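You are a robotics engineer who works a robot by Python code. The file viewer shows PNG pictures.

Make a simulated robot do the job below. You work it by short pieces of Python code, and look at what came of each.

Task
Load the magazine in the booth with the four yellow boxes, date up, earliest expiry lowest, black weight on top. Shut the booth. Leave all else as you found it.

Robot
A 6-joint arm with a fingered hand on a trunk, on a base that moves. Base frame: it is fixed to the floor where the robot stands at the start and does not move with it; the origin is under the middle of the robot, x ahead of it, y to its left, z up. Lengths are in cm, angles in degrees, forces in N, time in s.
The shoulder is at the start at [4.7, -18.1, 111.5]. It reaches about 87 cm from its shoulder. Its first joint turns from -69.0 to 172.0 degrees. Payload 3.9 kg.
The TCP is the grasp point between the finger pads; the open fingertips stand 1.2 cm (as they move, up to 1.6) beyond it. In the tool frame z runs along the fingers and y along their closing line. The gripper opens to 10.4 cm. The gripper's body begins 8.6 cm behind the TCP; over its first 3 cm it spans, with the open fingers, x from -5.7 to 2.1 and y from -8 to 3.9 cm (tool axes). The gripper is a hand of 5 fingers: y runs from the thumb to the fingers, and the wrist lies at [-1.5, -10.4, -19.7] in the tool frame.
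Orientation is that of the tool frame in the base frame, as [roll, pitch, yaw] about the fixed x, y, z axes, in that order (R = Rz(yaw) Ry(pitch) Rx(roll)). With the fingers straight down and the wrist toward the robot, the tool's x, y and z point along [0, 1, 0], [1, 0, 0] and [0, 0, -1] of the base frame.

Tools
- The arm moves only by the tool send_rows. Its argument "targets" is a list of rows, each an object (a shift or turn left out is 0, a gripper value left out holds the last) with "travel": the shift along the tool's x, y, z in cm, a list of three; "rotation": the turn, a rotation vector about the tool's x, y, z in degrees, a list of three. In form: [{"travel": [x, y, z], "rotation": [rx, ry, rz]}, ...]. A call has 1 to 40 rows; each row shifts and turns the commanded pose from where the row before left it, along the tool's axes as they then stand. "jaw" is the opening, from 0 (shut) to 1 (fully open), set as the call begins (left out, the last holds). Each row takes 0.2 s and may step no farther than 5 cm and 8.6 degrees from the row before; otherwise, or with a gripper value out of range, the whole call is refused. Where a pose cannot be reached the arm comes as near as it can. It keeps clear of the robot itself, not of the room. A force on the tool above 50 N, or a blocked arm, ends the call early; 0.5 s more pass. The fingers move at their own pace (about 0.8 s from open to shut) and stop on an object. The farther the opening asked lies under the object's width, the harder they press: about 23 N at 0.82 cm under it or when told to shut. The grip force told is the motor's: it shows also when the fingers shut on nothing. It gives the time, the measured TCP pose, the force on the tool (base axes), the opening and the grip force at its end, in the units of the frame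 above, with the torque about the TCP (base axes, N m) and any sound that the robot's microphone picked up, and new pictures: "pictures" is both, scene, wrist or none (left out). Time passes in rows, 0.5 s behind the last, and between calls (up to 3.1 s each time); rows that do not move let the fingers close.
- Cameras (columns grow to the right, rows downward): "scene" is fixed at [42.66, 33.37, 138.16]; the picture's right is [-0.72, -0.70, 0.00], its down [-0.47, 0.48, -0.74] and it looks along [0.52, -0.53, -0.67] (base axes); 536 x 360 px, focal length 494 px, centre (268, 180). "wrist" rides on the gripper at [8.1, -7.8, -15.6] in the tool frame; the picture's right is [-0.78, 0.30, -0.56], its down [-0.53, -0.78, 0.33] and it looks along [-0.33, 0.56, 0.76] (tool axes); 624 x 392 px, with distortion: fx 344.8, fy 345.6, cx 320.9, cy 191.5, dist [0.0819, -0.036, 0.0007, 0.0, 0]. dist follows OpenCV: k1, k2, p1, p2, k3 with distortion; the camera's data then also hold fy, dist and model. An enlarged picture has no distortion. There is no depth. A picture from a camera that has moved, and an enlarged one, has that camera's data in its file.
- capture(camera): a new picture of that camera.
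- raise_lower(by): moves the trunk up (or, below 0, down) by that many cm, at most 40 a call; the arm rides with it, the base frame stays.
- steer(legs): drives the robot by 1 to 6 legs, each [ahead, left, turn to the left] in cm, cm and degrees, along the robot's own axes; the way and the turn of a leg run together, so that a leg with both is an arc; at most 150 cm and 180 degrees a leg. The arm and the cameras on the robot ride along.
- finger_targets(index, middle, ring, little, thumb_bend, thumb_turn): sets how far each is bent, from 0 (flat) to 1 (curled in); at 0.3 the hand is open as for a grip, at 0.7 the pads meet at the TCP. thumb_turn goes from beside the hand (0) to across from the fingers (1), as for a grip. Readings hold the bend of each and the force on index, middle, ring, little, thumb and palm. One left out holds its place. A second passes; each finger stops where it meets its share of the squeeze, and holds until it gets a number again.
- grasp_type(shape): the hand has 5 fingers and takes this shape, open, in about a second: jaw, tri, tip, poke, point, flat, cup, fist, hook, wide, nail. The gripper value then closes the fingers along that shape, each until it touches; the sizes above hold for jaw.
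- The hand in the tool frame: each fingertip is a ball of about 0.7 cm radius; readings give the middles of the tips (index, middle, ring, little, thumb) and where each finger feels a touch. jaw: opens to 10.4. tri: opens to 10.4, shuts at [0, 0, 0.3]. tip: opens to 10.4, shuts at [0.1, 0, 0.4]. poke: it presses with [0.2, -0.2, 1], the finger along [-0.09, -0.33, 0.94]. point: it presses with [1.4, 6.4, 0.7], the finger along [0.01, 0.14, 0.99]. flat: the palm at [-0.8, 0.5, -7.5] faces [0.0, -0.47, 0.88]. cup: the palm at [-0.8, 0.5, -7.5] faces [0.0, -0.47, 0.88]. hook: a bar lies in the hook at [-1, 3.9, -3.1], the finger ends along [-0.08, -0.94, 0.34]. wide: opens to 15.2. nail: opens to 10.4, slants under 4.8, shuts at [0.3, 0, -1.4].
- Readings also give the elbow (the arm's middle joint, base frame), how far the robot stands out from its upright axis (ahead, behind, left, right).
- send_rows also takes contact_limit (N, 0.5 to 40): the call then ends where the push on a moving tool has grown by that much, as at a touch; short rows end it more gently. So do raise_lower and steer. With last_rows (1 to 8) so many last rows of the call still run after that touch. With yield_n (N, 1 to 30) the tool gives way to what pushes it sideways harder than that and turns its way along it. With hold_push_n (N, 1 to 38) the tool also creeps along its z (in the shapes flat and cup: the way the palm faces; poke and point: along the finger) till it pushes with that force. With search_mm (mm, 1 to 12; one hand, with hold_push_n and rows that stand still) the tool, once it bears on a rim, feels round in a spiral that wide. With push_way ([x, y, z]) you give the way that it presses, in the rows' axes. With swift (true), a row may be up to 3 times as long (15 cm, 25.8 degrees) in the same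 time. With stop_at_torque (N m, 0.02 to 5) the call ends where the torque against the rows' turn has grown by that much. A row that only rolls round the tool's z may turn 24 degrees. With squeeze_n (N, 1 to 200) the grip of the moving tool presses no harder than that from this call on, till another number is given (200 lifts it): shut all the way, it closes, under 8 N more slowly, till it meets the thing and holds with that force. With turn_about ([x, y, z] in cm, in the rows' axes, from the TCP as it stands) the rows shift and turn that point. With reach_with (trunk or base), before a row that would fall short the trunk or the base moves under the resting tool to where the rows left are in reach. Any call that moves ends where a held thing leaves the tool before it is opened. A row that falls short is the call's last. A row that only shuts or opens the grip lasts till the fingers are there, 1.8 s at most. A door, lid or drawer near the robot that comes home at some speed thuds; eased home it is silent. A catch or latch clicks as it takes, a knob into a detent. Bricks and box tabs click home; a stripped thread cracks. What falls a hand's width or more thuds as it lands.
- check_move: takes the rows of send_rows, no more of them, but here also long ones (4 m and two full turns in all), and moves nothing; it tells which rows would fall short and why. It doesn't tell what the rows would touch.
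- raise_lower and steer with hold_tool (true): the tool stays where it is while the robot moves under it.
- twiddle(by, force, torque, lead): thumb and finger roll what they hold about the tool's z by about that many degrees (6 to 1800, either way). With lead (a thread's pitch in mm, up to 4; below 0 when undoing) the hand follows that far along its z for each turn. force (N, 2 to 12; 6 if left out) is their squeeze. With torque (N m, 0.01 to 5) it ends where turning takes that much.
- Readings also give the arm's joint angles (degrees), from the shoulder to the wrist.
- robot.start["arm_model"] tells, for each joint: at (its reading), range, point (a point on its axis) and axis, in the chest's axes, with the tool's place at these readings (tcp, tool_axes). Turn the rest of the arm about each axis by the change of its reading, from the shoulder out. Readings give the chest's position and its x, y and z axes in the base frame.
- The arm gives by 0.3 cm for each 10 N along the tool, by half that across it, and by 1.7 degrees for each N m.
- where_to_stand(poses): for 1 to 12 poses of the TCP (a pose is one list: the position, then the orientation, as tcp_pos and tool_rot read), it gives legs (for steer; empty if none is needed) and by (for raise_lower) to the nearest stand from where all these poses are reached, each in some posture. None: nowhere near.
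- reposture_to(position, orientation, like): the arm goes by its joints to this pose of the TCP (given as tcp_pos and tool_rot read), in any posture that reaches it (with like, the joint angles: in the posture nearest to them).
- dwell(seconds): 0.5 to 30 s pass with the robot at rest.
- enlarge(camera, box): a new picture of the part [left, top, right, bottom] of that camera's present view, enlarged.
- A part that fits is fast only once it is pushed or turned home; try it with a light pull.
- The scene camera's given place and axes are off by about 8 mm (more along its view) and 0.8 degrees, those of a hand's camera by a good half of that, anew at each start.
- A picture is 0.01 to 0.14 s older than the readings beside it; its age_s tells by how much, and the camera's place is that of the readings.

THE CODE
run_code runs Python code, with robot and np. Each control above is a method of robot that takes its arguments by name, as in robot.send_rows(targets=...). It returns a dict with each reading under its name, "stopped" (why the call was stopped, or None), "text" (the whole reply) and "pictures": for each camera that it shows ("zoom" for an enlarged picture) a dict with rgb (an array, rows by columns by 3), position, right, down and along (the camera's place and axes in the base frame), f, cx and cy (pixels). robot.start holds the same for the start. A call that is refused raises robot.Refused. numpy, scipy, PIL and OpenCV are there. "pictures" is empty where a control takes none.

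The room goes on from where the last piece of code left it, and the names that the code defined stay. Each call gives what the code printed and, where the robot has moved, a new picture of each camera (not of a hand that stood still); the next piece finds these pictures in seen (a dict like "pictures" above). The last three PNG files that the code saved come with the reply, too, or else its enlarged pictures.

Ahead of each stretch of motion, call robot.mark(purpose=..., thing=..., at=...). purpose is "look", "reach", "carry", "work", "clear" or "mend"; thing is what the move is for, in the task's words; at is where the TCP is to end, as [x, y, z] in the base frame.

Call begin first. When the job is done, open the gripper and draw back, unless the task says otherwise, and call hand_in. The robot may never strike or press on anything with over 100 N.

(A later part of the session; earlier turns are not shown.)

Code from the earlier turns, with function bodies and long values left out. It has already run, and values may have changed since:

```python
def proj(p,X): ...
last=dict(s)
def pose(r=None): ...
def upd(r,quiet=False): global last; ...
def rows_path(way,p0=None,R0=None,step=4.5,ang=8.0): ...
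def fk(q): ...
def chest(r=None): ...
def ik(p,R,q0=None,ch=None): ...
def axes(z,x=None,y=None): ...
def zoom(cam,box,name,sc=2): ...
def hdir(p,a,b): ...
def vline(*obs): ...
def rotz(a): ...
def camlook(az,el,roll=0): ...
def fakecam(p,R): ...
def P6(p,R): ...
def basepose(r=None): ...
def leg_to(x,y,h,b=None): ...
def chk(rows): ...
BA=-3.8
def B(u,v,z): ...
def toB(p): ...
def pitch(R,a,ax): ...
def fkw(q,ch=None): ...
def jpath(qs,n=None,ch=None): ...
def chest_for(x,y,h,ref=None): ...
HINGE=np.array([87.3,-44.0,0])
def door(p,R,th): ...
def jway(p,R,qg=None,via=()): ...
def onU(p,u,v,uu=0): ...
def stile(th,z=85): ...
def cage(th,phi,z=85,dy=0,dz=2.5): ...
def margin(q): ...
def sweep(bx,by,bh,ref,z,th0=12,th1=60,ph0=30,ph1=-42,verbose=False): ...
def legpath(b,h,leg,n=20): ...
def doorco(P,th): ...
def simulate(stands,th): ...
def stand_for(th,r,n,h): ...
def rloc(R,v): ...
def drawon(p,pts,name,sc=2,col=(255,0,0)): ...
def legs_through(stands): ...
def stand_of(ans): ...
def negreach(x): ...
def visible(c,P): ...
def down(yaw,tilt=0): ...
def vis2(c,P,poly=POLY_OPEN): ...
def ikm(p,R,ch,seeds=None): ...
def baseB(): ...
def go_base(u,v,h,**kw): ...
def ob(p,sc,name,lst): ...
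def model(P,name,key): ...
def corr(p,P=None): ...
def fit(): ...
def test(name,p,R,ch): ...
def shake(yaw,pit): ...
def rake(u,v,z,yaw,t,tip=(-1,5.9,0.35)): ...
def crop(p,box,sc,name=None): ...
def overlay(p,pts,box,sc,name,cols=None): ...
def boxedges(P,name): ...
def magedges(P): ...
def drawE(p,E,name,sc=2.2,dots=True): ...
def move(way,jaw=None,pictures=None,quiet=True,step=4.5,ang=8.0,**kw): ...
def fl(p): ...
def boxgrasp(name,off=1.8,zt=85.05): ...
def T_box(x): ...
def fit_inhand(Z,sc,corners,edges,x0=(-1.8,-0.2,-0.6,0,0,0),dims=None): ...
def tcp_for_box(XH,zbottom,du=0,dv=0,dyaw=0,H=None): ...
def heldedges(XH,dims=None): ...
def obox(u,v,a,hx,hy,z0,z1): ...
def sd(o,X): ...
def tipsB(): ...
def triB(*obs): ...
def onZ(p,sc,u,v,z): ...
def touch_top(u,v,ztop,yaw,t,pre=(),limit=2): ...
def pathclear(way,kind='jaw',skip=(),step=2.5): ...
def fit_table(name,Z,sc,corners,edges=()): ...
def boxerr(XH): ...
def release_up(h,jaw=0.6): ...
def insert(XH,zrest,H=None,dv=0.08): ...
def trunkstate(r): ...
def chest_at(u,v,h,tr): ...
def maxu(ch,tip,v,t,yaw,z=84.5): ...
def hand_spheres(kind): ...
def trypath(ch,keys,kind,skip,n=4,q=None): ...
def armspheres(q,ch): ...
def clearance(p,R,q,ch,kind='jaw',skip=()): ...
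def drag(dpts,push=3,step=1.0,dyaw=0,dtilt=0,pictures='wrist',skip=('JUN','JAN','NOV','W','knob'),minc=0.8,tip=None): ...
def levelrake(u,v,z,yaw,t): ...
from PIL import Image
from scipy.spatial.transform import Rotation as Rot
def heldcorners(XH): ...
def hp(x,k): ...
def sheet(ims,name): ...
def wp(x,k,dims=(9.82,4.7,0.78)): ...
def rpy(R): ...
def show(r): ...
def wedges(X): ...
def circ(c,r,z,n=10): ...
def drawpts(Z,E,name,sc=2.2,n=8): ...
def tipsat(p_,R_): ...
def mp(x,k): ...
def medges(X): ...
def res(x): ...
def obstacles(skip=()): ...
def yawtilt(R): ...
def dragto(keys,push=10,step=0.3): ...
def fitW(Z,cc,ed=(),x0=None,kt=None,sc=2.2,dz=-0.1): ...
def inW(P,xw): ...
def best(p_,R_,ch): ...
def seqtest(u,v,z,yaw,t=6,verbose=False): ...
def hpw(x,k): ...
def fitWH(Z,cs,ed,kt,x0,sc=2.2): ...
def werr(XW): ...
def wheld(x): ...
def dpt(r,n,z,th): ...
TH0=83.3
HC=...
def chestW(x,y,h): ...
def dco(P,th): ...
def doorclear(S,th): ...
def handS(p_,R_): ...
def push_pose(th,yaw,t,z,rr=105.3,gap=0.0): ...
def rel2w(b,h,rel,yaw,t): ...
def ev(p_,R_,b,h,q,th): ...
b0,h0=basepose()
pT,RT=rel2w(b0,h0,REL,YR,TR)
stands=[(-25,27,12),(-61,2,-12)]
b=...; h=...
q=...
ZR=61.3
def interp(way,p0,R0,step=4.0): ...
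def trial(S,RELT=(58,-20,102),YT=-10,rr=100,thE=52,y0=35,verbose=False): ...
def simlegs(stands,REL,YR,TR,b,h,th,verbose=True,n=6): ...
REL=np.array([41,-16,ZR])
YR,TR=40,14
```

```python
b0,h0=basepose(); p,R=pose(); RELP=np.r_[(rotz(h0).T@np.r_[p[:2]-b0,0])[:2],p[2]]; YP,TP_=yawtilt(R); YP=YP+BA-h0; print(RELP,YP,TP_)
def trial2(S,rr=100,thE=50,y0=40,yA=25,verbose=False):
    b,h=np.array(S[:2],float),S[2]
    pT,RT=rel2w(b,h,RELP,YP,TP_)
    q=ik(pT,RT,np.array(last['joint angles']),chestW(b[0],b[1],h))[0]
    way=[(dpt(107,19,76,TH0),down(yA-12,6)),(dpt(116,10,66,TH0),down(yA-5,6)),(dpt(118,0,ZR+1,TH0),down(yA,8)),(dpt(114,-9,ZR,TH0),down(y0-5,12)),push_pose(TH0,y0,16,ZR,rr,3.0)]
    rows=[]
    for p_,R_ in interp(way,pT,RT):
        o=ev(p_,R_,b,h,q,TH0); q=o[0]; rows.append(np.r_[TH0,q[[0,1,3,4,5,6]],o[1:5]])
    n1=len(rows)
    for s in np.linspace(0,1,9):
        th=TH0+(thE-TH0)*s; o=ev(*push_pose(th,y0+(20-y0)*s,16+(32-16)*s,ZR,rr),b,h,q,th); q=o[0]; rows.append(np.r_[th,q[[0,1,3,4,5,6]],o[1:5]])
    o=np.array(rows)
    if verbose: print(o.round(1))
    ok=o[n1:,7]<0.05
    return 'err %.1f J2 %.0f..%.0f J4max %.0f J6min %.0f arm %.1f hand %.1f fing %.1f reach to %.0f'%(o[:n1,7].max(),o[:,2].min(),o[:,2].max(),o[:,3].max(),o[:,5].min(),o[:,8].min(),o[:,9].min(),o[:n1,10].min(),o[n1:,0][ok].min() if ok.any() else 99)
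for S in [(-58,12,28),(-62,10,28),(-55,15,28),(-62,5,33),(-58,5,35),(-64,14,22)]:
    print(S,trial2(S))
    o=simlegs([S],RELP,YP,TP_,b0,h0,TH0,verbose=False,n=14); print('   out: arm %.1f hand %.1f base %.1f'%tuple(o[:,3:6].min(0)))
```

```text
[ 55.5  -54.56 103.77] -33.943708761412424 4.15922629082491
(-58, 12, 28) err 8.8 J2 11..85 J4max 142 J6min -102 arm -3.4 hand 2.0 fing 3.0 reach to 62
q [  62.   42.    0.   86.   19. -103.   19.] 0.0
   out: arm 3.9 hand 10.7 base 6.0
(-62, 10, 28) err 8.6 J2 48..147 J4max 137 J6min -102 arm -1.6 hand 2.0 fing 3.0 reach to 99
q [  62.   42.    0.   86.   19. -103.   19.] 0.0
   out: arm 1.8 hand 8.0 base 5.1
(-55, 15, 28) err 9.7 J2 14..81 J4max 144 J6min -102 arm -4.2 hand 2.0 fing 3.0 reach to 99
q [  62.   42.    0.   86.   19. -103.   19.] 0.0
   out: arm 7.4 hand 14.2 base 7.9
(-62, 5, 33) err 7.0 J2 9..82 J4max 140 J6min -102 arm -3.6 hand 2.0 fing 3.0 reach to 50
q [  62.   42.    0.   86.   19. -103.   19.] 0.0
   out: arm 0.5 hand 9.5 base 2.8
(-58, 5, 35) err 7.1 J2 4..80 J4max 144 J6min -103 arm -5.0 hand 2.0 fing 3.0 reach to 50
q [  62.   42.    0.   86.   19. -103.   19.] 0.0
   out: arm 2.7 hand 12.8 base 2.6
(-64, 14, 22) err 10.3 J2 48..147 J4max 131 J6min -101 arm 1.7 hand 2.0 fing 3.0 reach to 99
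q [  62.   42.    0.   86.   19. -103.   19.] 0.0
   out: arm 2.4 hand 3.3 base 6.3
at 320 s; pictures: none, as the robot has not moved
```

```python
S0_=(-58,21,26)
o=simlegs([S0_],RELP,YP,TP_,b0,h0,TH0,verbose=False,n=14); print('out: arm %.1f hand %.1f base %.1f'%tuple(o[:,3:6].min(0)))
bS,hS=np.array(S0_[:2],float),S0_[2]
for REL,YR,S1_ in [(np.array([40,-22,ZR]),35,(-64,8,-14)),(np.array([37,-27,ZR]),30,(-64,8,-6)),(np.array([41,-16,ZR]),40,(-63,8,-23))]:
    pT,RT=rel2w(bS,hS,RELP,YP,TP_); q=np.array(last['joint angles']); rows=[]
    for p_,R_ in interp([rel2w(bS,hS,REL,YR,14)],pT,RT):
        o=ev(p_,R_,bS,hS,q,TH0); q=o[0]; rows.append(np.r_[q[[0,1,3,4,5,6]],o[1:5]])
    print(REL,YR); print(np.array(rows)[::2].round(1))
    simlegs([S1_],REL,YR,14,bS,hS,TH0,n=10)
```

```text
q [  62.   42.    0.   86.   19. -103.   19.] 0.0
out: arm 11.3 hand 16.8 base 12.0
[ 40.  -22.   61.3] 35
[[  51.    47.5   96.4   29.2 -100.    24.4    0.     7.3   17.8   19.7]
 [  27.3   61.4  111.6   44.1  -83.    36.     0.     2.3   19.    22.3]
 [   0.2   80.   120.    45.8  -54.7   50.3    0.3    3.1   20.2   25. ]
 [ -13.2   78.5  123.4   34.6  -42.1   51.7    0.1    4.8   21.5   27.7]
 [  -9.2   54.   124.7   35.2  -48.8   23.1    0.    10.9   22.9   30.4]
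 [ -10.1   38.4  122.8   37.9  -48.9   -0.3    0.    16.7   24.5   33.1]
 [ -10.8   26.4  118.1   43.7  -49.   -23.8    0.    20.    26.3   35.9]]
q [-11.  21.   0. 115.  47. -49. -35.] 0.0
[[-58.2  19.5  22.   16.9  23.   26.6 107.7  39.2]
 [-58.4  18.1  18.   13.1  18.6  25.8 107.6  34.5]
 [-58.8  16.7  14.    9.9  14.5  25.1 107.9  29.7]
 [-59.3  15.3  10.    7.8  10.7  24.5 108.4  25. ]
 [-59.9  14.    6.    7.3   7.8  24.1 109.3  20.4]
 [-60.5  12.7   2.    8.7   6.6  23.8 110.5  15.8]
 [-61.3  11.4  -2.   11.    3.6  23.6 112.   11.3]
 [-62.1  10.2  -6.   13.9   2.6  23.6 113.9   6.9]
 [-63.    9.1 -10.   17.4   4.8  23.7 116.    2.7]
 [-64.    8.  -14.   20.6   8.1  24.  118.4  -1.4]]
[ 37.  -27.   61.3] 30
[[ 50.6  48.2  96.4  29.8 -99.7  24.8   0.    6.9  17.5  19.2]
 [ 23.1  67.3 111.9  47.1 -78.3  39.8   0.    2.   17.9  21. ]
 [  0.6  80.3 118.6  46.4 -56.5  50.2   1.4   2.9  18.3  22.8]
 [-13.2  78.5 121.9  34.3 -44.5  52.8   1.9   4.6  18.8  24.7]
 [-28.6  78.1 121.1  15.6 -27.4  60.8   0.5   6.3  19.4  26.5]
 [-21.4  52.6 122.6  32.9 -34.2  16.2   0.   13.1  20.2  28.4]
 [-20.1  38.4 119.1  44.  -35.8 -13.4   0.   15.2  21.1  30.3]]
q [-20.  33.   0. 116.  50. -37. -27.] 0.0
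[[-58.3  19.6  22.8  12.6  18.1  26.6 107.6  33.9]
 [-58.6  18.2  19.6   9.9  14.5  25.9 107.9  29.9]
 [-59.   16.8  16.4   7.9  11.2  25.3 108.4  25.8]
 [-59.5  15.4  13.2   7.1   8.5  24.7 109.1  21.8]
 [-60.1  14.1  10.    7.7   6.8  24.3 110.   17.8]
 [-60.7  12.8   6.8   9.5   5.7  24.  111.2  13.9]
 [-61.4  11.5   3.6  11.5   3.   23.8 112.6  10.1]
 [-62.2  10.3   0.4  14.2   2.8  23.8 114.2   6.3]
 [-63.1   9.1  -2.8  17.3   4.7  23.8 116.    2.6]
 [-64.    8.   -6.   20.5   7.5  24.  118.   -0.9]]
[ 41.  -16.   61.3] 40
[[  51.8   46.7   96.2   28.5 -100.6   24.     0.     7.9   18.1   19.9]
 [  31.1   57.2  111.3   41.7  -87.4   33.8    0.     2.7   19.8   23.1]
 [  11.8   66.2  120.6   44.5  -69.1   40.2    0.     4.    21.6   26.4]
 [   2.2   60.4  125.3   39.   -61.4   34.6    0.     7.1   23.4   29.7]
 [  -1.1   45.4  126.6   35.1  -60.7   18.     0.    12.5   25.4   33. ]
 [  -3.6   30.8  125.2   34.8  -60.    -1.9    0.    19.1   27.6   36.3]
 [  -5.5   18.6  121.2   37.3  -59.3  -22.6    0.    23.7   30.    39.6]
 [  -6.2    9.   114.4   41.2  -59.2  -42.7    0.    26.3   33.    43. ]]
q [ -6.   9.   0. 114.  41. -59. -43.] 0.0
[[-58.   19.6  21.1  21.7  28.   26.4 109.8  44.3]
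 [-58.1  18.1  16.2  17.2  23.   25.5 109.1  39. ]
 [-58.3  16.7  11.3  13.3  18.3  24.7 108.9  33.7]
 [-58.6  15.3   6.4  10.2  13.9  24.  109.1  28.4]
 [-59.1  14.    1.5   8.7  10.2  23.5 109.7  23.1]
 [-59.7  12.6  -3.4   9.3   8.   23.1 110.8  17.9]
 [-60.3  11.4  -8.3  11.6   5.1  22.9 112.4  12.8]
 [-61.1  10.2 -13.2  14.6   3.4  22.8 114.3   7.9]
 [-62.    9.  -18.1  17.9   5.6  22.9 116.7   3.2]
 [-63.    8.  -23.   21.2   9.3  23.1 119.5  -1.4]]
at 320 s; pictures: none, as the robot has not moved
```

```python
S0_=(-60,25,24)
o=simlegs([S0_],RELP,YP,TP_,b0,h0,TH0,verbose=False,n=14); print('out: arm %.1f hand %.1f base %.1f'%tuple(o[:,3:6].min(0)))
assert o[:,3:6].min()>8
pe=rel2w(np.array(S0_[:2]),S0_[2],RELP,YP,TP_)[0]
robot.mark(purpose='clear',thing='booth',at=[float(x) for x in pe])
r=robot.steer(legs=[[float(x) for x in leg_to(*S0_)]]); upd(r)
print(r['text'][-600:]); print(basepose())
ZS=zoom('scene',[0,0,130,110],'zs.png',2.0)
```

```text
q [  62.   42.    0.   86.   19. -103.   19.] 0.0
out: arm 13.8 hand 17.6 base 14.0
tcp [-76.92 -70.55 103.97] F [1.0, 0.2, 0.6] q [61.8, 42.9, 0.0, 88.8, 20.8, -104.7, 20.4] None 
 -0.03]
width: 3.59
finger_force: 0.0
shape: jaw
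bend: [0.55, 0.56, 0.56, 0.56, 0.56, 1.0]
finger forces: [0.0, 0.0, 0.1, 0.0, 0.1, 0.1]
fingertips: [[0.57, 2.66, 0.45], [-1.01, 2.55, 0.36], [-2.79, 2.58, 0.01], [-4.29, 2.86, -1.17], [-0.11, -2.72, 0.29]]
joint angles: [61.8, 42.9, 0.0, 88.8, 20.8, -104.7, 20.4]
elbow: [-19.25, -2.29, 99.37]
trunk travel left (down, up): [-22.2, 23.5]
robot x, y, heading: [-60.19, 23.03, 25.4]
stands out: [60.2, 32.2, 28.4, 61.4]
chest position: [-58.89, 23.41, 111.64]
chest axes: [[0.8934, 0.4247, -0.1466], [-0.4289, 0.9033, 0.0037], [0.1339, 0.0596, 0.9892]]
(array([-60.19,  23.03]), np.float64(25.39904890877485))
at 327 s; pictures: scene, wrist, zs.png
```

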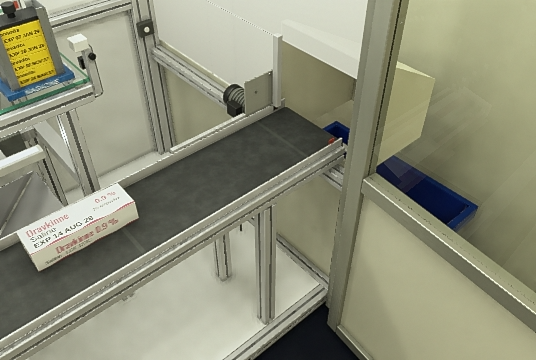

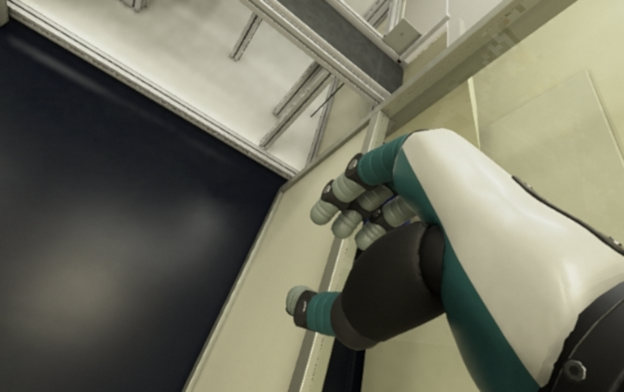

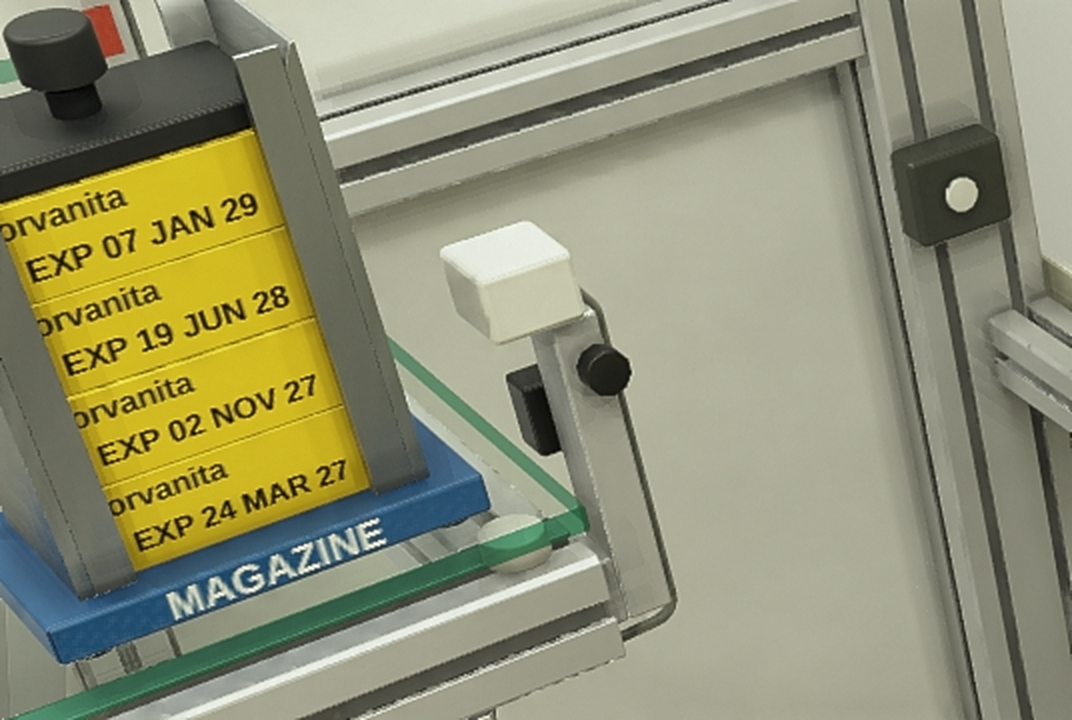

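```python
Z47=zoom('wrist',[120,80,520,392],'z47.png',2.2)
def dooredges(th):
    E=[]
    for n in (0,4):
        for z in (62.1,65.6): E.append((dpt(4,n,z,th),dpt(107.5,n,z,th)))
        for r_ in (103.5,107.5): E.append((dpt(r_,n,2,th),dpt(r_,n,110,th)))
    E.append((dpt(0,4,2,th),dpt(107.5,4,2,th)))
    return E
def drawsafe(Z,E,name,sc=2.2,dens=1):
    from PIL import ImageDraw
    im=Image.fromarray(np.asarray(Z['rgb'])); im=im.resize((int(im.width*sc),int(im.height*sc)),Image.BICUBIC); d=ImageDraw.Draw(im); pz=corr(Z)
    for a,b in E:
        for s_ in np.linspace(0,1,max(2,int(np.linalg.norm(b-a)*dens))):
            P_=a+(b-a)*s_; v=P_-np.array(Z['position'])
            if v@np.array(Z['along'])<0.55*np.linalg.norm(v): continue
            x,y=np.ravel(proj(pz,P_))*sc; d.ellipse([x-1.5,y-1.5,x+1.5,y+1.5],fill=(255,0,0))
    im.save(name)
drawsafe(Z47,dooredges(TH0),'o.png')
```

```text
at 327 s; pictures: z47.png, o.png
```

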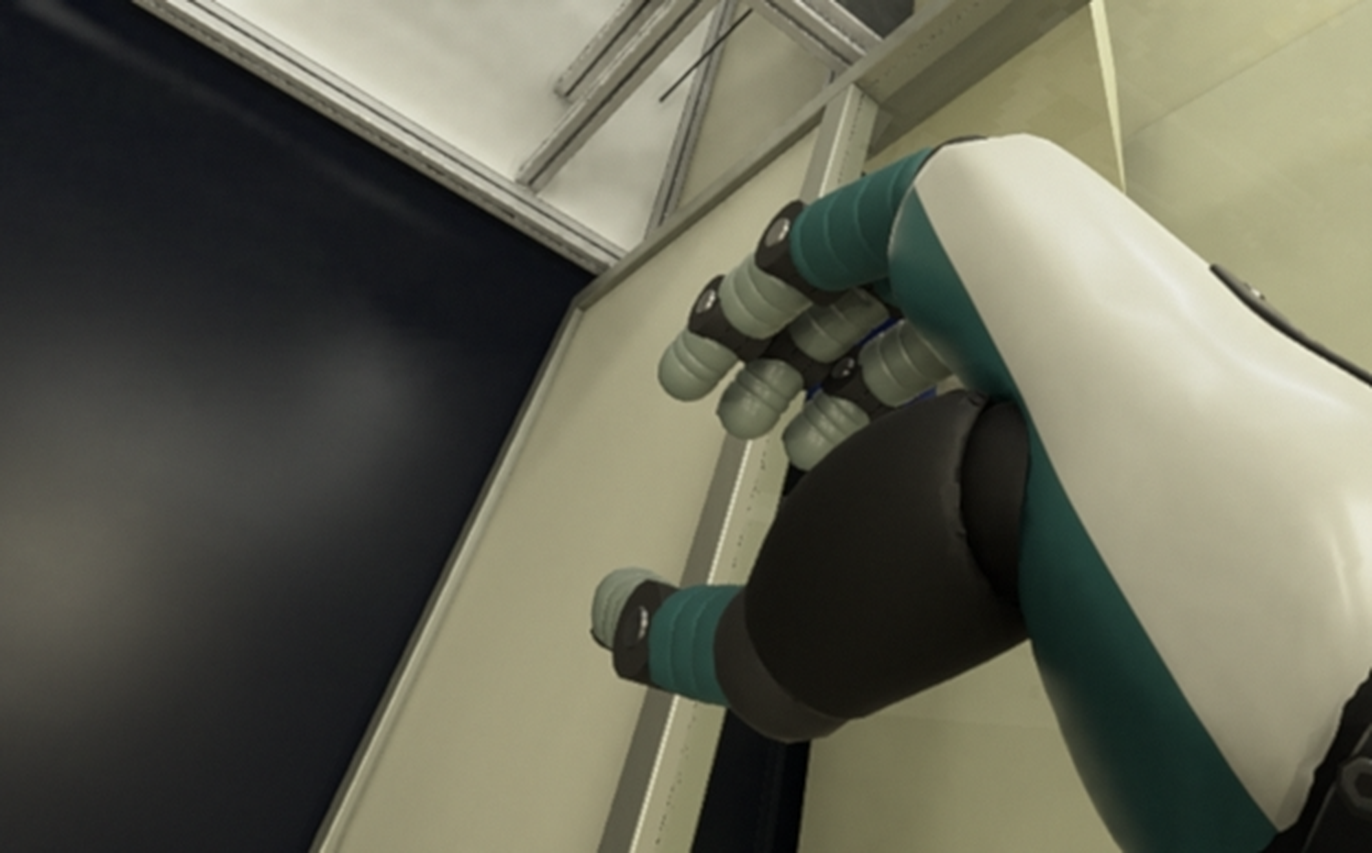

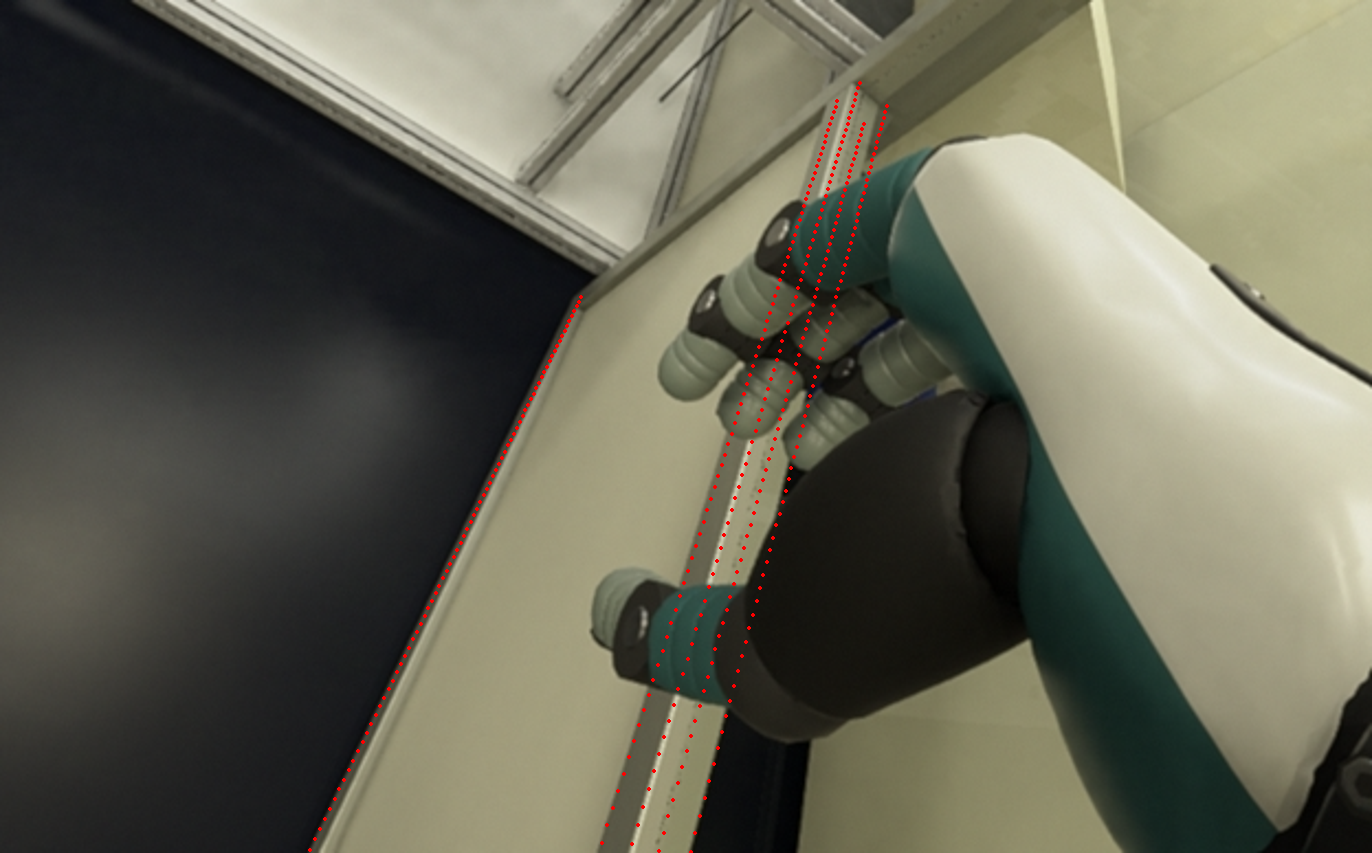

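```python
ZR=60.7; REL=np.array([40,-16,ZR]); YR,TR=40,14
bS,hS=basepose(); p,R=pose()
way=[rel2w(bS,hS,np.array([52,-30,88.]),-5,8),rel2w(bS,hS,REL,YR,TR)]
q=np.array(last['joint angles']); rows=[]
for p_,R_ in interp(way,p,R):
    o=ev(p_,R_,bS,hS,q,TH0); q=o[0]; rows.append(np.r_[q[[0,1,3,4,5,6]],o[1:5]])
rows=np.array(rows); print(rows[::2].round(1))
stands=[(-63.5,12,-10),(-62.5,2,-27)]
o=simlegs(stands,REL,YR,TR,bS,hS,TH0,n=6)
assert rows[:,6].max()<0.1 and rows[:,7].min()>4 and o[:,3:5].min()>4
pc,_=push_pose(TH0,35,14,ZR,101)
robot.mark(purpose='reach',thing='booth door',at=[float(x) for x in pc])
move(way,jaw=0.0,pictures='wrist')
print(last['fingertips'])
Z48=zoom('wrist',[0,0,624,392],'z48.png',2.2); drawsafe(Z48,dooredges(TH0),'o.png')
```

```text
[[  55.4   43.    94.7   24.2 -103.2   22.9    0.    11.8   20.1   21.7]
 [  43.9   43.   108.    28.7 -101.2   27.6    0.    11.    23.7   26.3]
 [  35.7   38.   117.2   26.6  -99.4   27.     0.    13.2   27.2   30.9]
 [  30.    27.3  122.9   19.6  -98.6   20.1    0.    18.8   30.8   35.5]
 [  21.    20.6  126.9   17.4  -92.1   12.4    0.    22.7   32.5   38.4]
 [   9.3   19.2  128.5   21.1  -80.1    4.3    0.    25.    32.4   39.7]
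 [   0.5   16.   126.6   25.8  -69.6   -8.5    0.    27.1   32.5   40.9]
 [  -5.2   12.4  122.    32.8  -62.1  -24.9    0.    27.3   33.1   42.2]
 [  -7.9    9.1  114.8   41.6  -58.   -43.5    0.    27.8   34.1   43.8]]
q [ -8.   9.   0. 115.  42. -58. -43.] 0.0
[[-60.3  21.1  19.5  22.3  28.1  29.1 113.   43.6]
 [-60.5  19.2  13.6  17.5  22.3  28.  112.5  37.1]
 [-61.   17.3   7.7  13.9  17.2  27.1 112.6  30.6]
 [-61.6  15.4   1.8  12.4  13.3  26.4 113.4  24.1]
 [-62.5  13.7  -4.1  13.5  10.7  25.9 114.9  17.8]
 [-63.5  12.  -10.   16.6   7.7  25.8 117.   11.6]
 [-63.1  10.4 -12.8  17.4   6.2  24.5 117.2   8. ]
 [-62.8   8.7 -15.7  18.4   6.4  23.4 117.6   4.5]
 [-62.6   7.  -18.5  19.3   7.2  22.3 118.1   0.9]
 [-62.5   5.4 -21.3  20.6   8.9  21.3 118.8  -2.6]
 [-62.5   3.7 -24.2  22.3  11.3  20.5 119.7  -6. ]
 [-62.5   2.  -27.   24.3  13.7  19.8 120.7  -9.5]]
tcp [-109.57  -44.65   60.78] F [-0.2, -0.6, 0.4] w 0.0 q [-9.1, 8.1, 0.0, 116.7, 40.3, -58.3, -43.3]   
[[0.85, 0.3, 0.36], [-1.11, 0.39, 0.25], [-2.75, 0.28, 0.08], [-4.31, 0.5, -1.15], [-0.13, 0.0, 0.1]]
at 331 s; pictures: scene, wrist, z48.png, o.png
```

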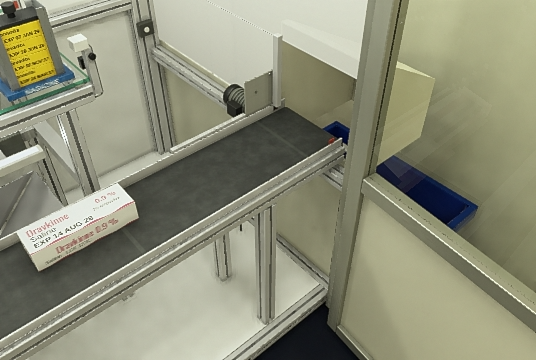

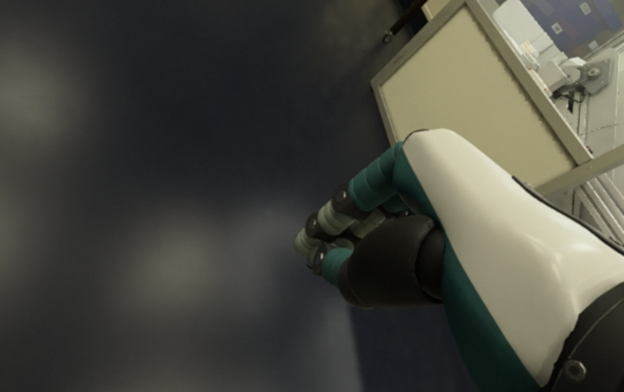

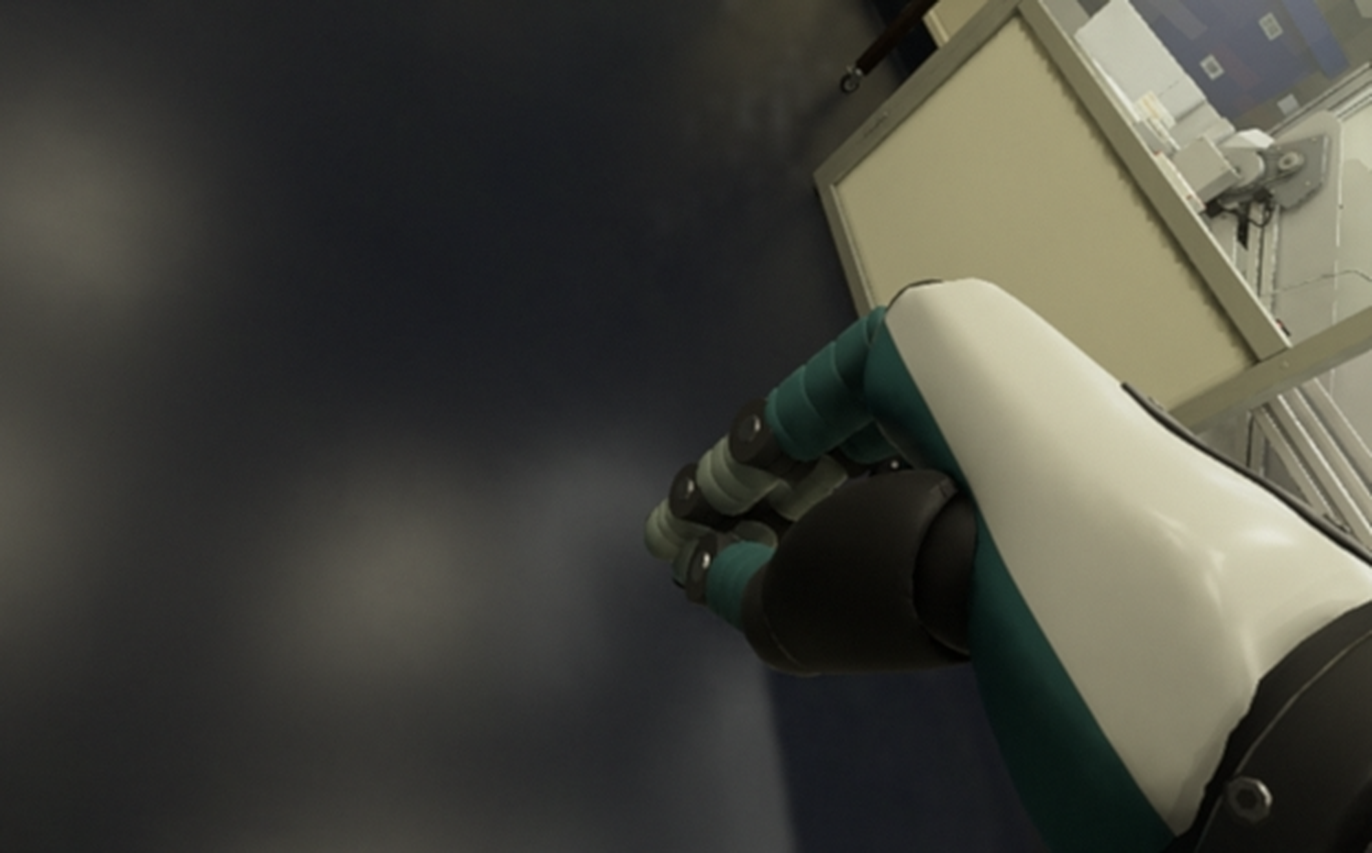

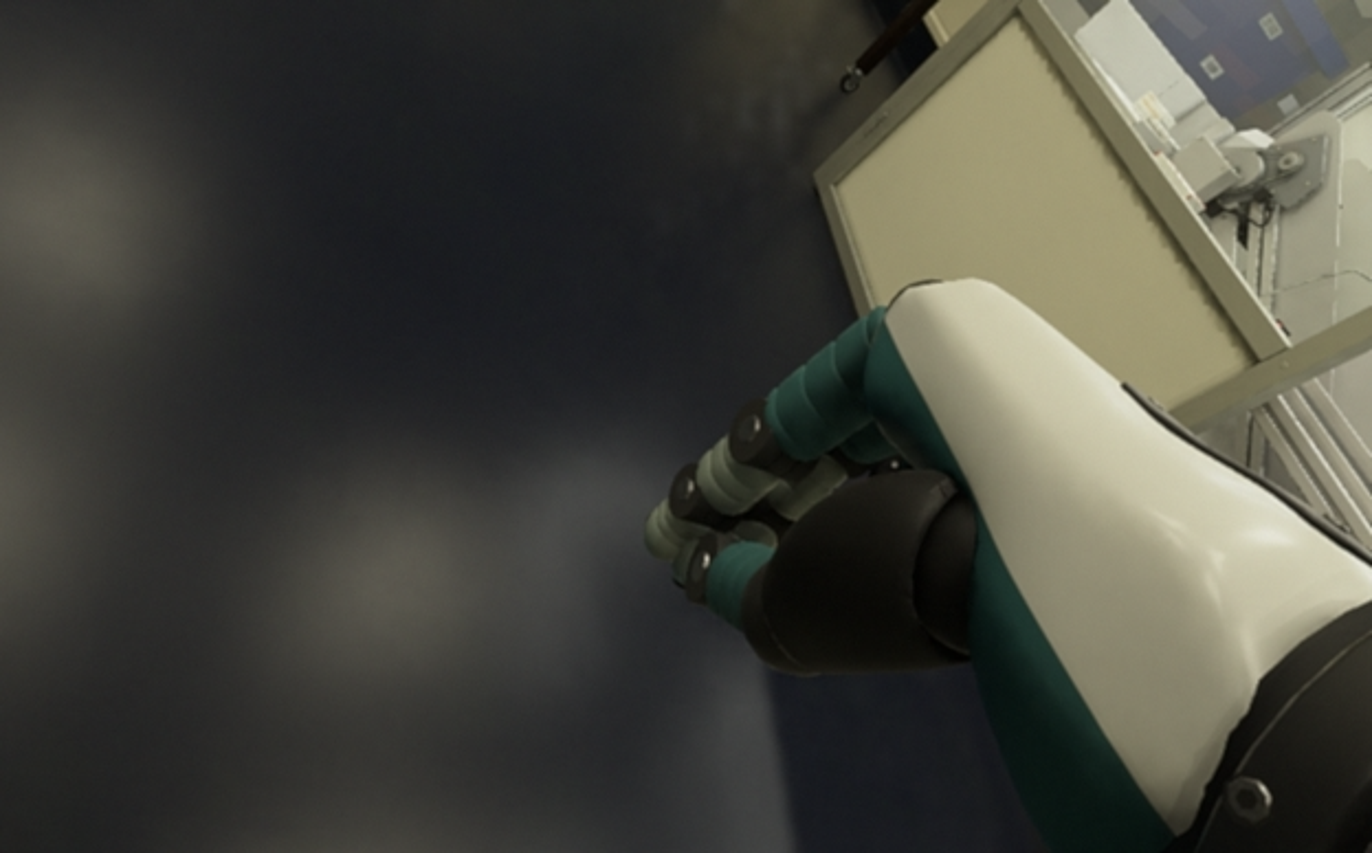

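```python
bS,hS=basepose(); p,R=pose(); REL=np.r_[(rotz(hS).T@np.r_[p[:2]-bS,0])[:2],p[2]]; YR,TR=yawtilt(R); YR=YR+BA-hS; print(REL,YR,TR)
stands=[(-63.5,11,-10),(-61.5,1,-23)]
o=simlegs(stands,REL,YR,TR,bS,hS,TH0,n=6,verbose=False); print(o[:,3:6].min(0), o[-1])
assert o[:,3:5].min()>4
r=robot.steer(legs=[[float(x) for x in l] for l in legs_through(stands)]); upd(r)
bS,hS=basepose(); p,R=pose(); print(bS,hS,dco(p,TH0))
way=[push_pose(TH0,27,16,ZR+0.1,108,6.0),push_pose(TH0,32,18,ZR+0.2,100.5,2.5)]
q=np.array(last['joint angles']); rows=[]
for p_,R_ in interp(way,p,R):
    o=ev(p_,R_,bS,hS,q,TH0); q=o[0]; rows.append(np.r_[q[[0,1,3,4,5,6]],o[1:5]])
rows=np.array(rows); print(rows.round(1))
Z48=zoom('wrist',[0,0,624,392],'z48.png',2.2); drawsafe(Z48,dooredges(TH0),'o.png')
```

```text
[ 39.84 -15.62  60.78] 39.903408515979976 14.205516907167002
q [ -8.   8.   0. 115.  41. -58. -44.] 0.0
[12.31  5.58 18.41] [-61.5    1.   -23.    21.11  10.22  18.41 117.8   -7.36]
tcp [-119.78 -100.71   60.73] F [0.4, -0.9, -0.2] q [-9.0, 8.3, 0.0, 116.6, 40.4, -58.4, -43.1] None 
[-61.87   1.07] -23.17827793099818 (array([119.39]), array([-7.13]))
[[ -1.1   9.2 109.   44.9 -60.7 -46.9   0.   18.9  10.8   8.3]
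 [  6.    9.3 102.1  48.1 -63.2 -51.    0.   16.5   9.4   6.5]
 [ 13.4   9.1  94.   51.2 -65.4 -55.7   0.   14.7   8.5   6. ]
 [ 17.9   6.6  88.7  50.5 -66.2 -58.4   0.   12.5   7.1   4.8]
 [ 22.6   4.4  82.8  50.2 -66.4 -61.2   0.   10.6   6.    3.7]
 [ 27.5   2.5  76.1  50.2 -66.1 -64.2   0.    9.    4.8   2.5]]
at 334 s; pictures: scene, wrist, z48.png, o.png
```

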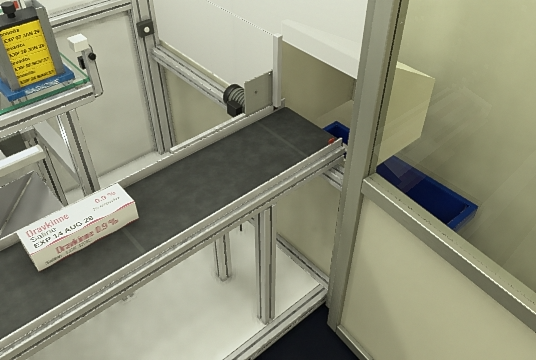

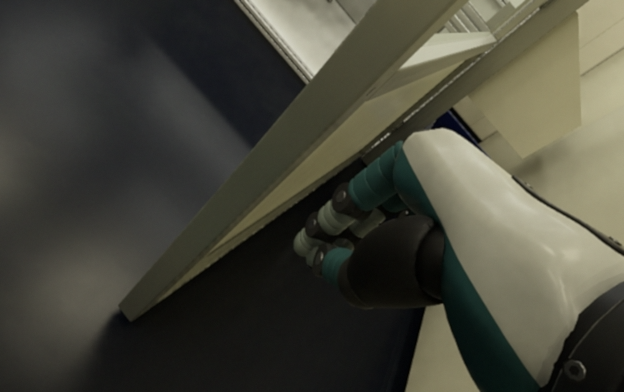

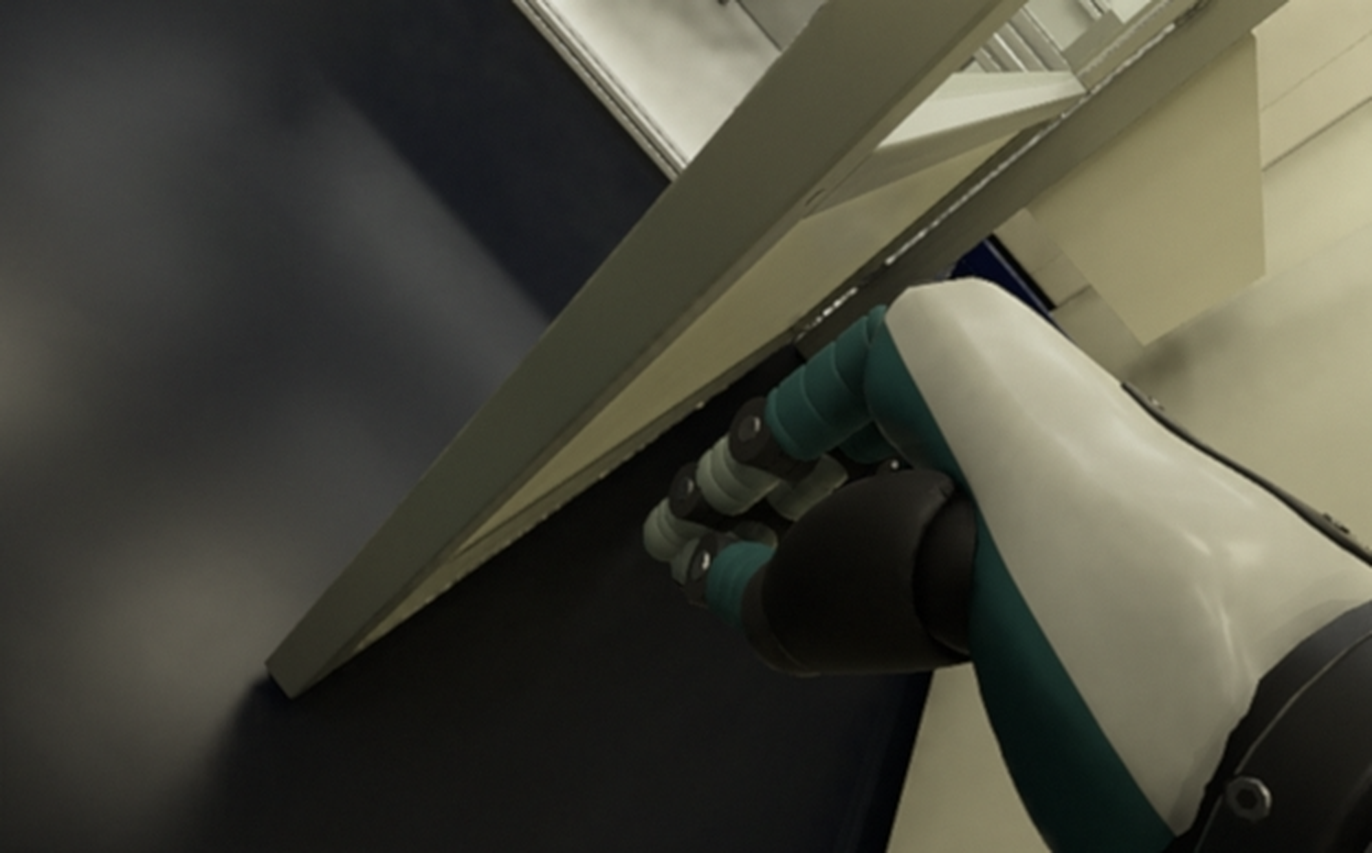

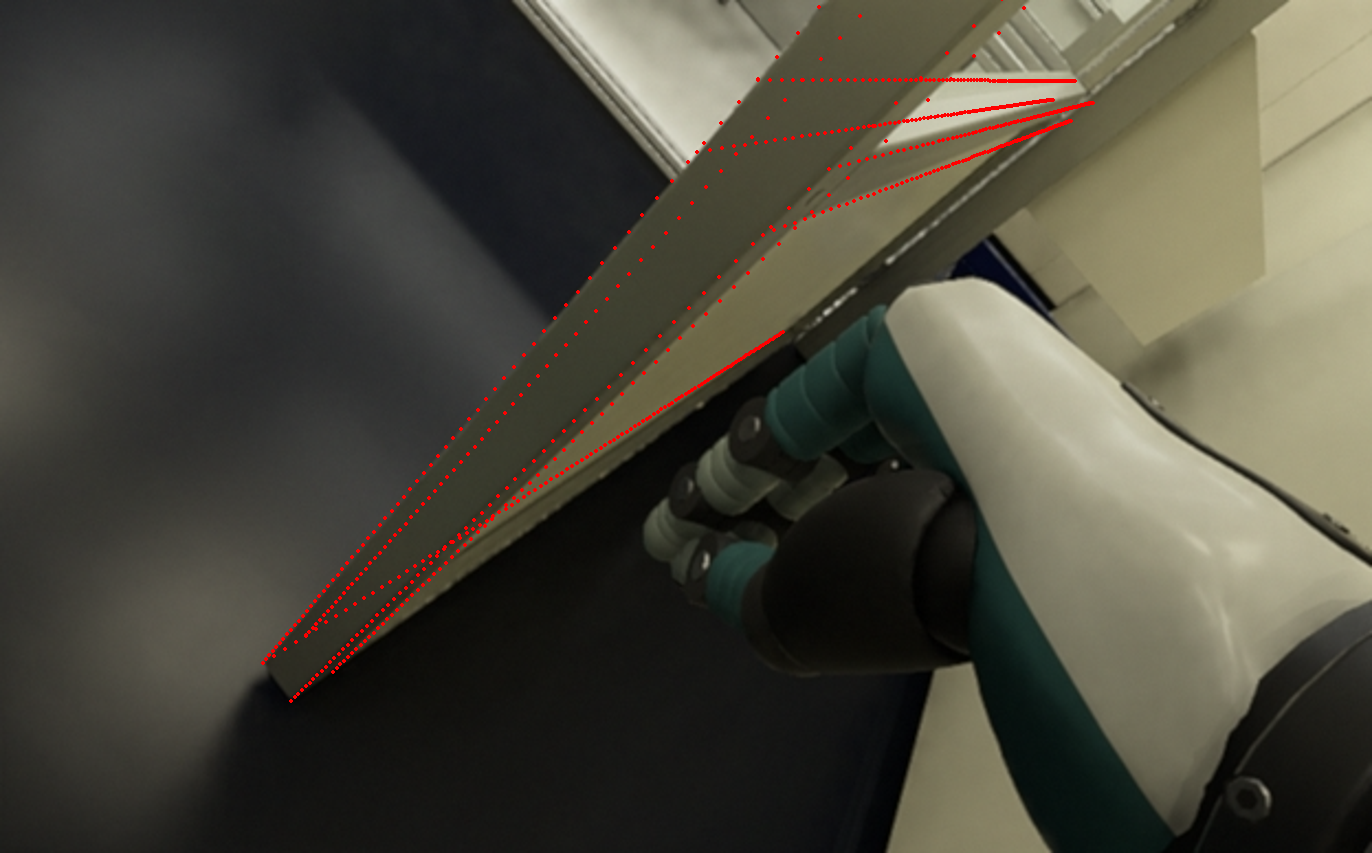

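```python
RRAIL=100.5
way=[push_pose(TH0,23,16,ZR+0.1,108,5.5)+(3.5,),push_pose(TH0,28,18,ZR+0.2,RRAIL,1.5)+(2.5,),push_pose(TH0-0.5,28,18,ZR+0.2,RRAIL,0)+(0.6,),push_pose(TH0-2.3,28,18,ZR+0.2,RRAIL,0)+(1.2,)]
def plan_push(pH,RH,b,h,ths,heads,rr=RRAIL):
    rel=rotz(h).T@(pH-np.r_[b,0]); yr,tr=yawtilt(RH); yr=yr+BA-h; st=[]
    for th,hh in zip(ths,heads):
        pp,_=push_pose(th,hh+yr,tr,pH[2],rr); bb=pp-rotz(hh)@rel; st.append((bb[0],bb[1],hh))
    return st,rel,yr,tr
def simpush(st,rel,yr,tr,b,h,th,q0):
    c_=chestW(b[0],b[1],h); p_,R_=rel2w(b,h,rel,yr,tr); q,e=ik(p_,R_,q0,c_)[:2]
    A=np.array(armspheres(q,c_)); Hs=handS(p_,R_); S0=np.vstack([Hs,A]); loc=(S0[:,:3]-np.r_[b,0])@rotz(h); out=[]
    for s in st:
        for b_,h_ in legpath(b,h,leg_to(s[0],s[1],s[2],(b,h)),4)[1:]:
            S=np.c_[loc@rotz(h_).T+np.r_[b_,0],S0[:,3]]
            while (dco(S[:15,:3],th)[1]+S[:15,3]).max()>0: th-=0.05
            d=doorclear(S,th); k=int(np.argmin(d[:15]))
            out.append([b_[0],b_[1],h_,th,k,dco(S[k,:3],th)[0][0],d[15:len(Hs)].min(),d[len(Hs):].min(),doorclear(np.array([[b_[0],b_[1],0,32]]),th)[0]])
        b,h=b_,h_
    return np.array(out)
st,rel,yr,tr=plan_push(*way[-1][:2],bS,hS,(68,54,40,25,10),(-20,-18,-16,-14,-12))
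print(simpush(st,rel,yr,tr,bS,hS,TH0,np.array([27,2,0,76,50,-66,-64.])).round(1))
move(way[:3],pictures='none')if False else None
print(chk(rows_path(way)))
```

```text
[[-60.3   5.7 -22.4  77.8   2.   99.9   2.4   6.7  16.1]
 [-58.7  10.4 -21.6  74.5   2.   99.7   2.5   7.2  16.2]
 [-57.3  15.1 -20.8  71.2   2.   99.9   2.6   7.8  16.6]
 [-55.9  19.8 -20.   68.    2.  100.6   2.7   8.5  17.3]
 [-52.8  24.5 -19.5  64.5   2.  100.    2.7   8.8  16.9]
 [-49.7  29.3 -19.   61.    2.   99.8   2.8   9.4  16.9]
 [-46.7  34.  -18.5  57.5   2.  100.1   2.8   9.9  17.4]
 [-43.7  38.9 -18.   54.    2.  100.8   2.8  10.3  18.3]
 [-39.5  42.8 -17.5  50.5   2.  100.5   2.8  10.6  18.3]
 [-35.4  46.8 -17.   46.9   2.  100.6   2.8  10.9  18.7]
 [-31.3  50.9 -16.5  43.4   2.  101.1   2.8  11.1  19.5]
 [-27.3  55.  -16.   40.    2.  102.1   2.8  11.3  20.5]
 [-21.9  57.9 -15.5  36.2  10.   98.3   2.9  11.5  20.7]
 [-16.6  60.9 -15.   32.5  10.   98.4   3.   11.7  21.3]
 [-11.2  63.9 -14.5  28.7  10.   99.    3.3  11.9  22.3]
 [ -5.9  67.  -14.   25.   13.   98.3   3.4  12.   23.4]
 [  0.3  68.1 -13.5  21.2  13.   97.6   3.5  12.   23.8]
 [  6.4  69.3 -13.   17.3  13.   97.5   3.5  12.   24.4]
 [ 12.6  70.5 -12.5  13.5  13.   97.9   3.5  12.   25.3]
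 [ 18.8  71.7 -12.    9.7  13.   98.7   3.6  11.8  26.2]]
True
at 334 s; pictures: scene, wrist
```

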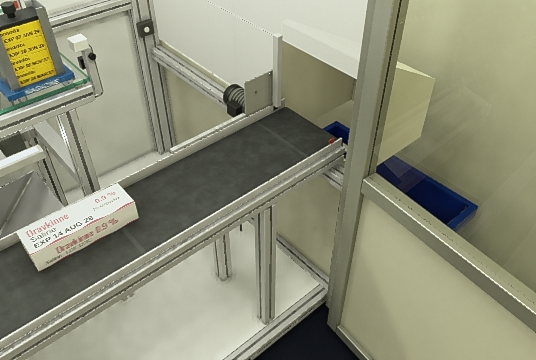

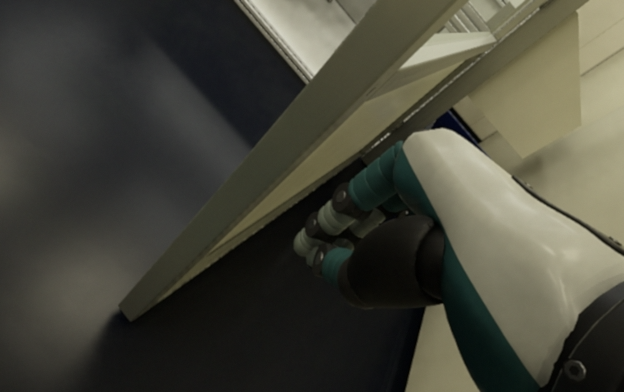

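```python
robot.mark(purpose='reach',thing='booth door',at=[float(x) for x in way[2][0]])
move(way[:3],pictures='none')
print(last['finger forces'],last.get('touch'))
pEnd=push_pose(0,5,30,ZR+0.8,RRAIL)[0]
robot.mark(purpose='work',thing='booth door',at=[float(x) for x in pEnd])
bS,hS=basepose()
st,rel,yr,tr=plan_push(*pose(),bS,hS,(68,54,40),(-20,-18,-16))
r=robot.steer(legs=[[float(x) for x in l] for l in legs_through(st)]); upd(r)
print(r['text'][:500]); print(basepose(),st[-1])
def thhand():
    S=handS(*pose())[:15]; th=90
    while (dco(S[:,:3],th)[1]+S[:,3]).max()>0: th-=0.02
    return th
th=thhand(); print(th,dco(pose()[0],th))
Z49=zoom('wrist',[0,0,624,392],'z49.png',2.2); drawsafe(Z49,dooredges(th),'o.png')
```

```text
tcp [-101.35  -97.22   61.04] F [-0.5, -0.4, -0.4] w 0.0 q [22.8, -3.8, 0.0, 83.3, 40.9, -64.1, -58.6]   
[0.1, 0.0, 0.0, 0.0, 0.0, 0.1] None
tcp [-67.97 -31.48  60.99] F [-0.1, 0.2, 0.4] q [22.8, -3.7, 0.0, 83.2, 41.0, -64.0, -58.7] None 
time: 361.7
tcp_pos: [24.89, 36.39, 60.99]
tool_rot: [162.2, 0.1, 125.6]
contact_force: [-0.1, 0.2, 0.4]
wrist_torque: [0.02, 0.0, 0.0]
width: 0.0
finger_force: 15.1
shape: jaw
bend: [0.71, 0.71, 0.71, 0.71, 0.7, 1.0]
finger forces: [0.0, 0.1, 0.0, 0.0, 0.0, 0.1]
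fingertips: [[0.8, 0.23, 0.35], [-1.07, 0.49, 0.33], [-2.75, 0.28, 0.08], [-4.31, 0.5, -1.15], [-0.14, 0.2, 0.13]]
joint angles: [22.8, -3.7, 0.0, 83.2, 41.0, -64.0, -58.7]
elbow: [-16.26, 38.19, 79.89]
trunk travel left (down, up): [-2
(array([-27.27,  57.71]), np.float64(-15.610907382437563)) (np.float64(-27.056552008866266), np.float64(58.02210743545127), -16)
40.080000000001434 (array([101.74]), array([-2.74]))
at 362 s; pictures: scene, wrist, z49.png, o.png
```

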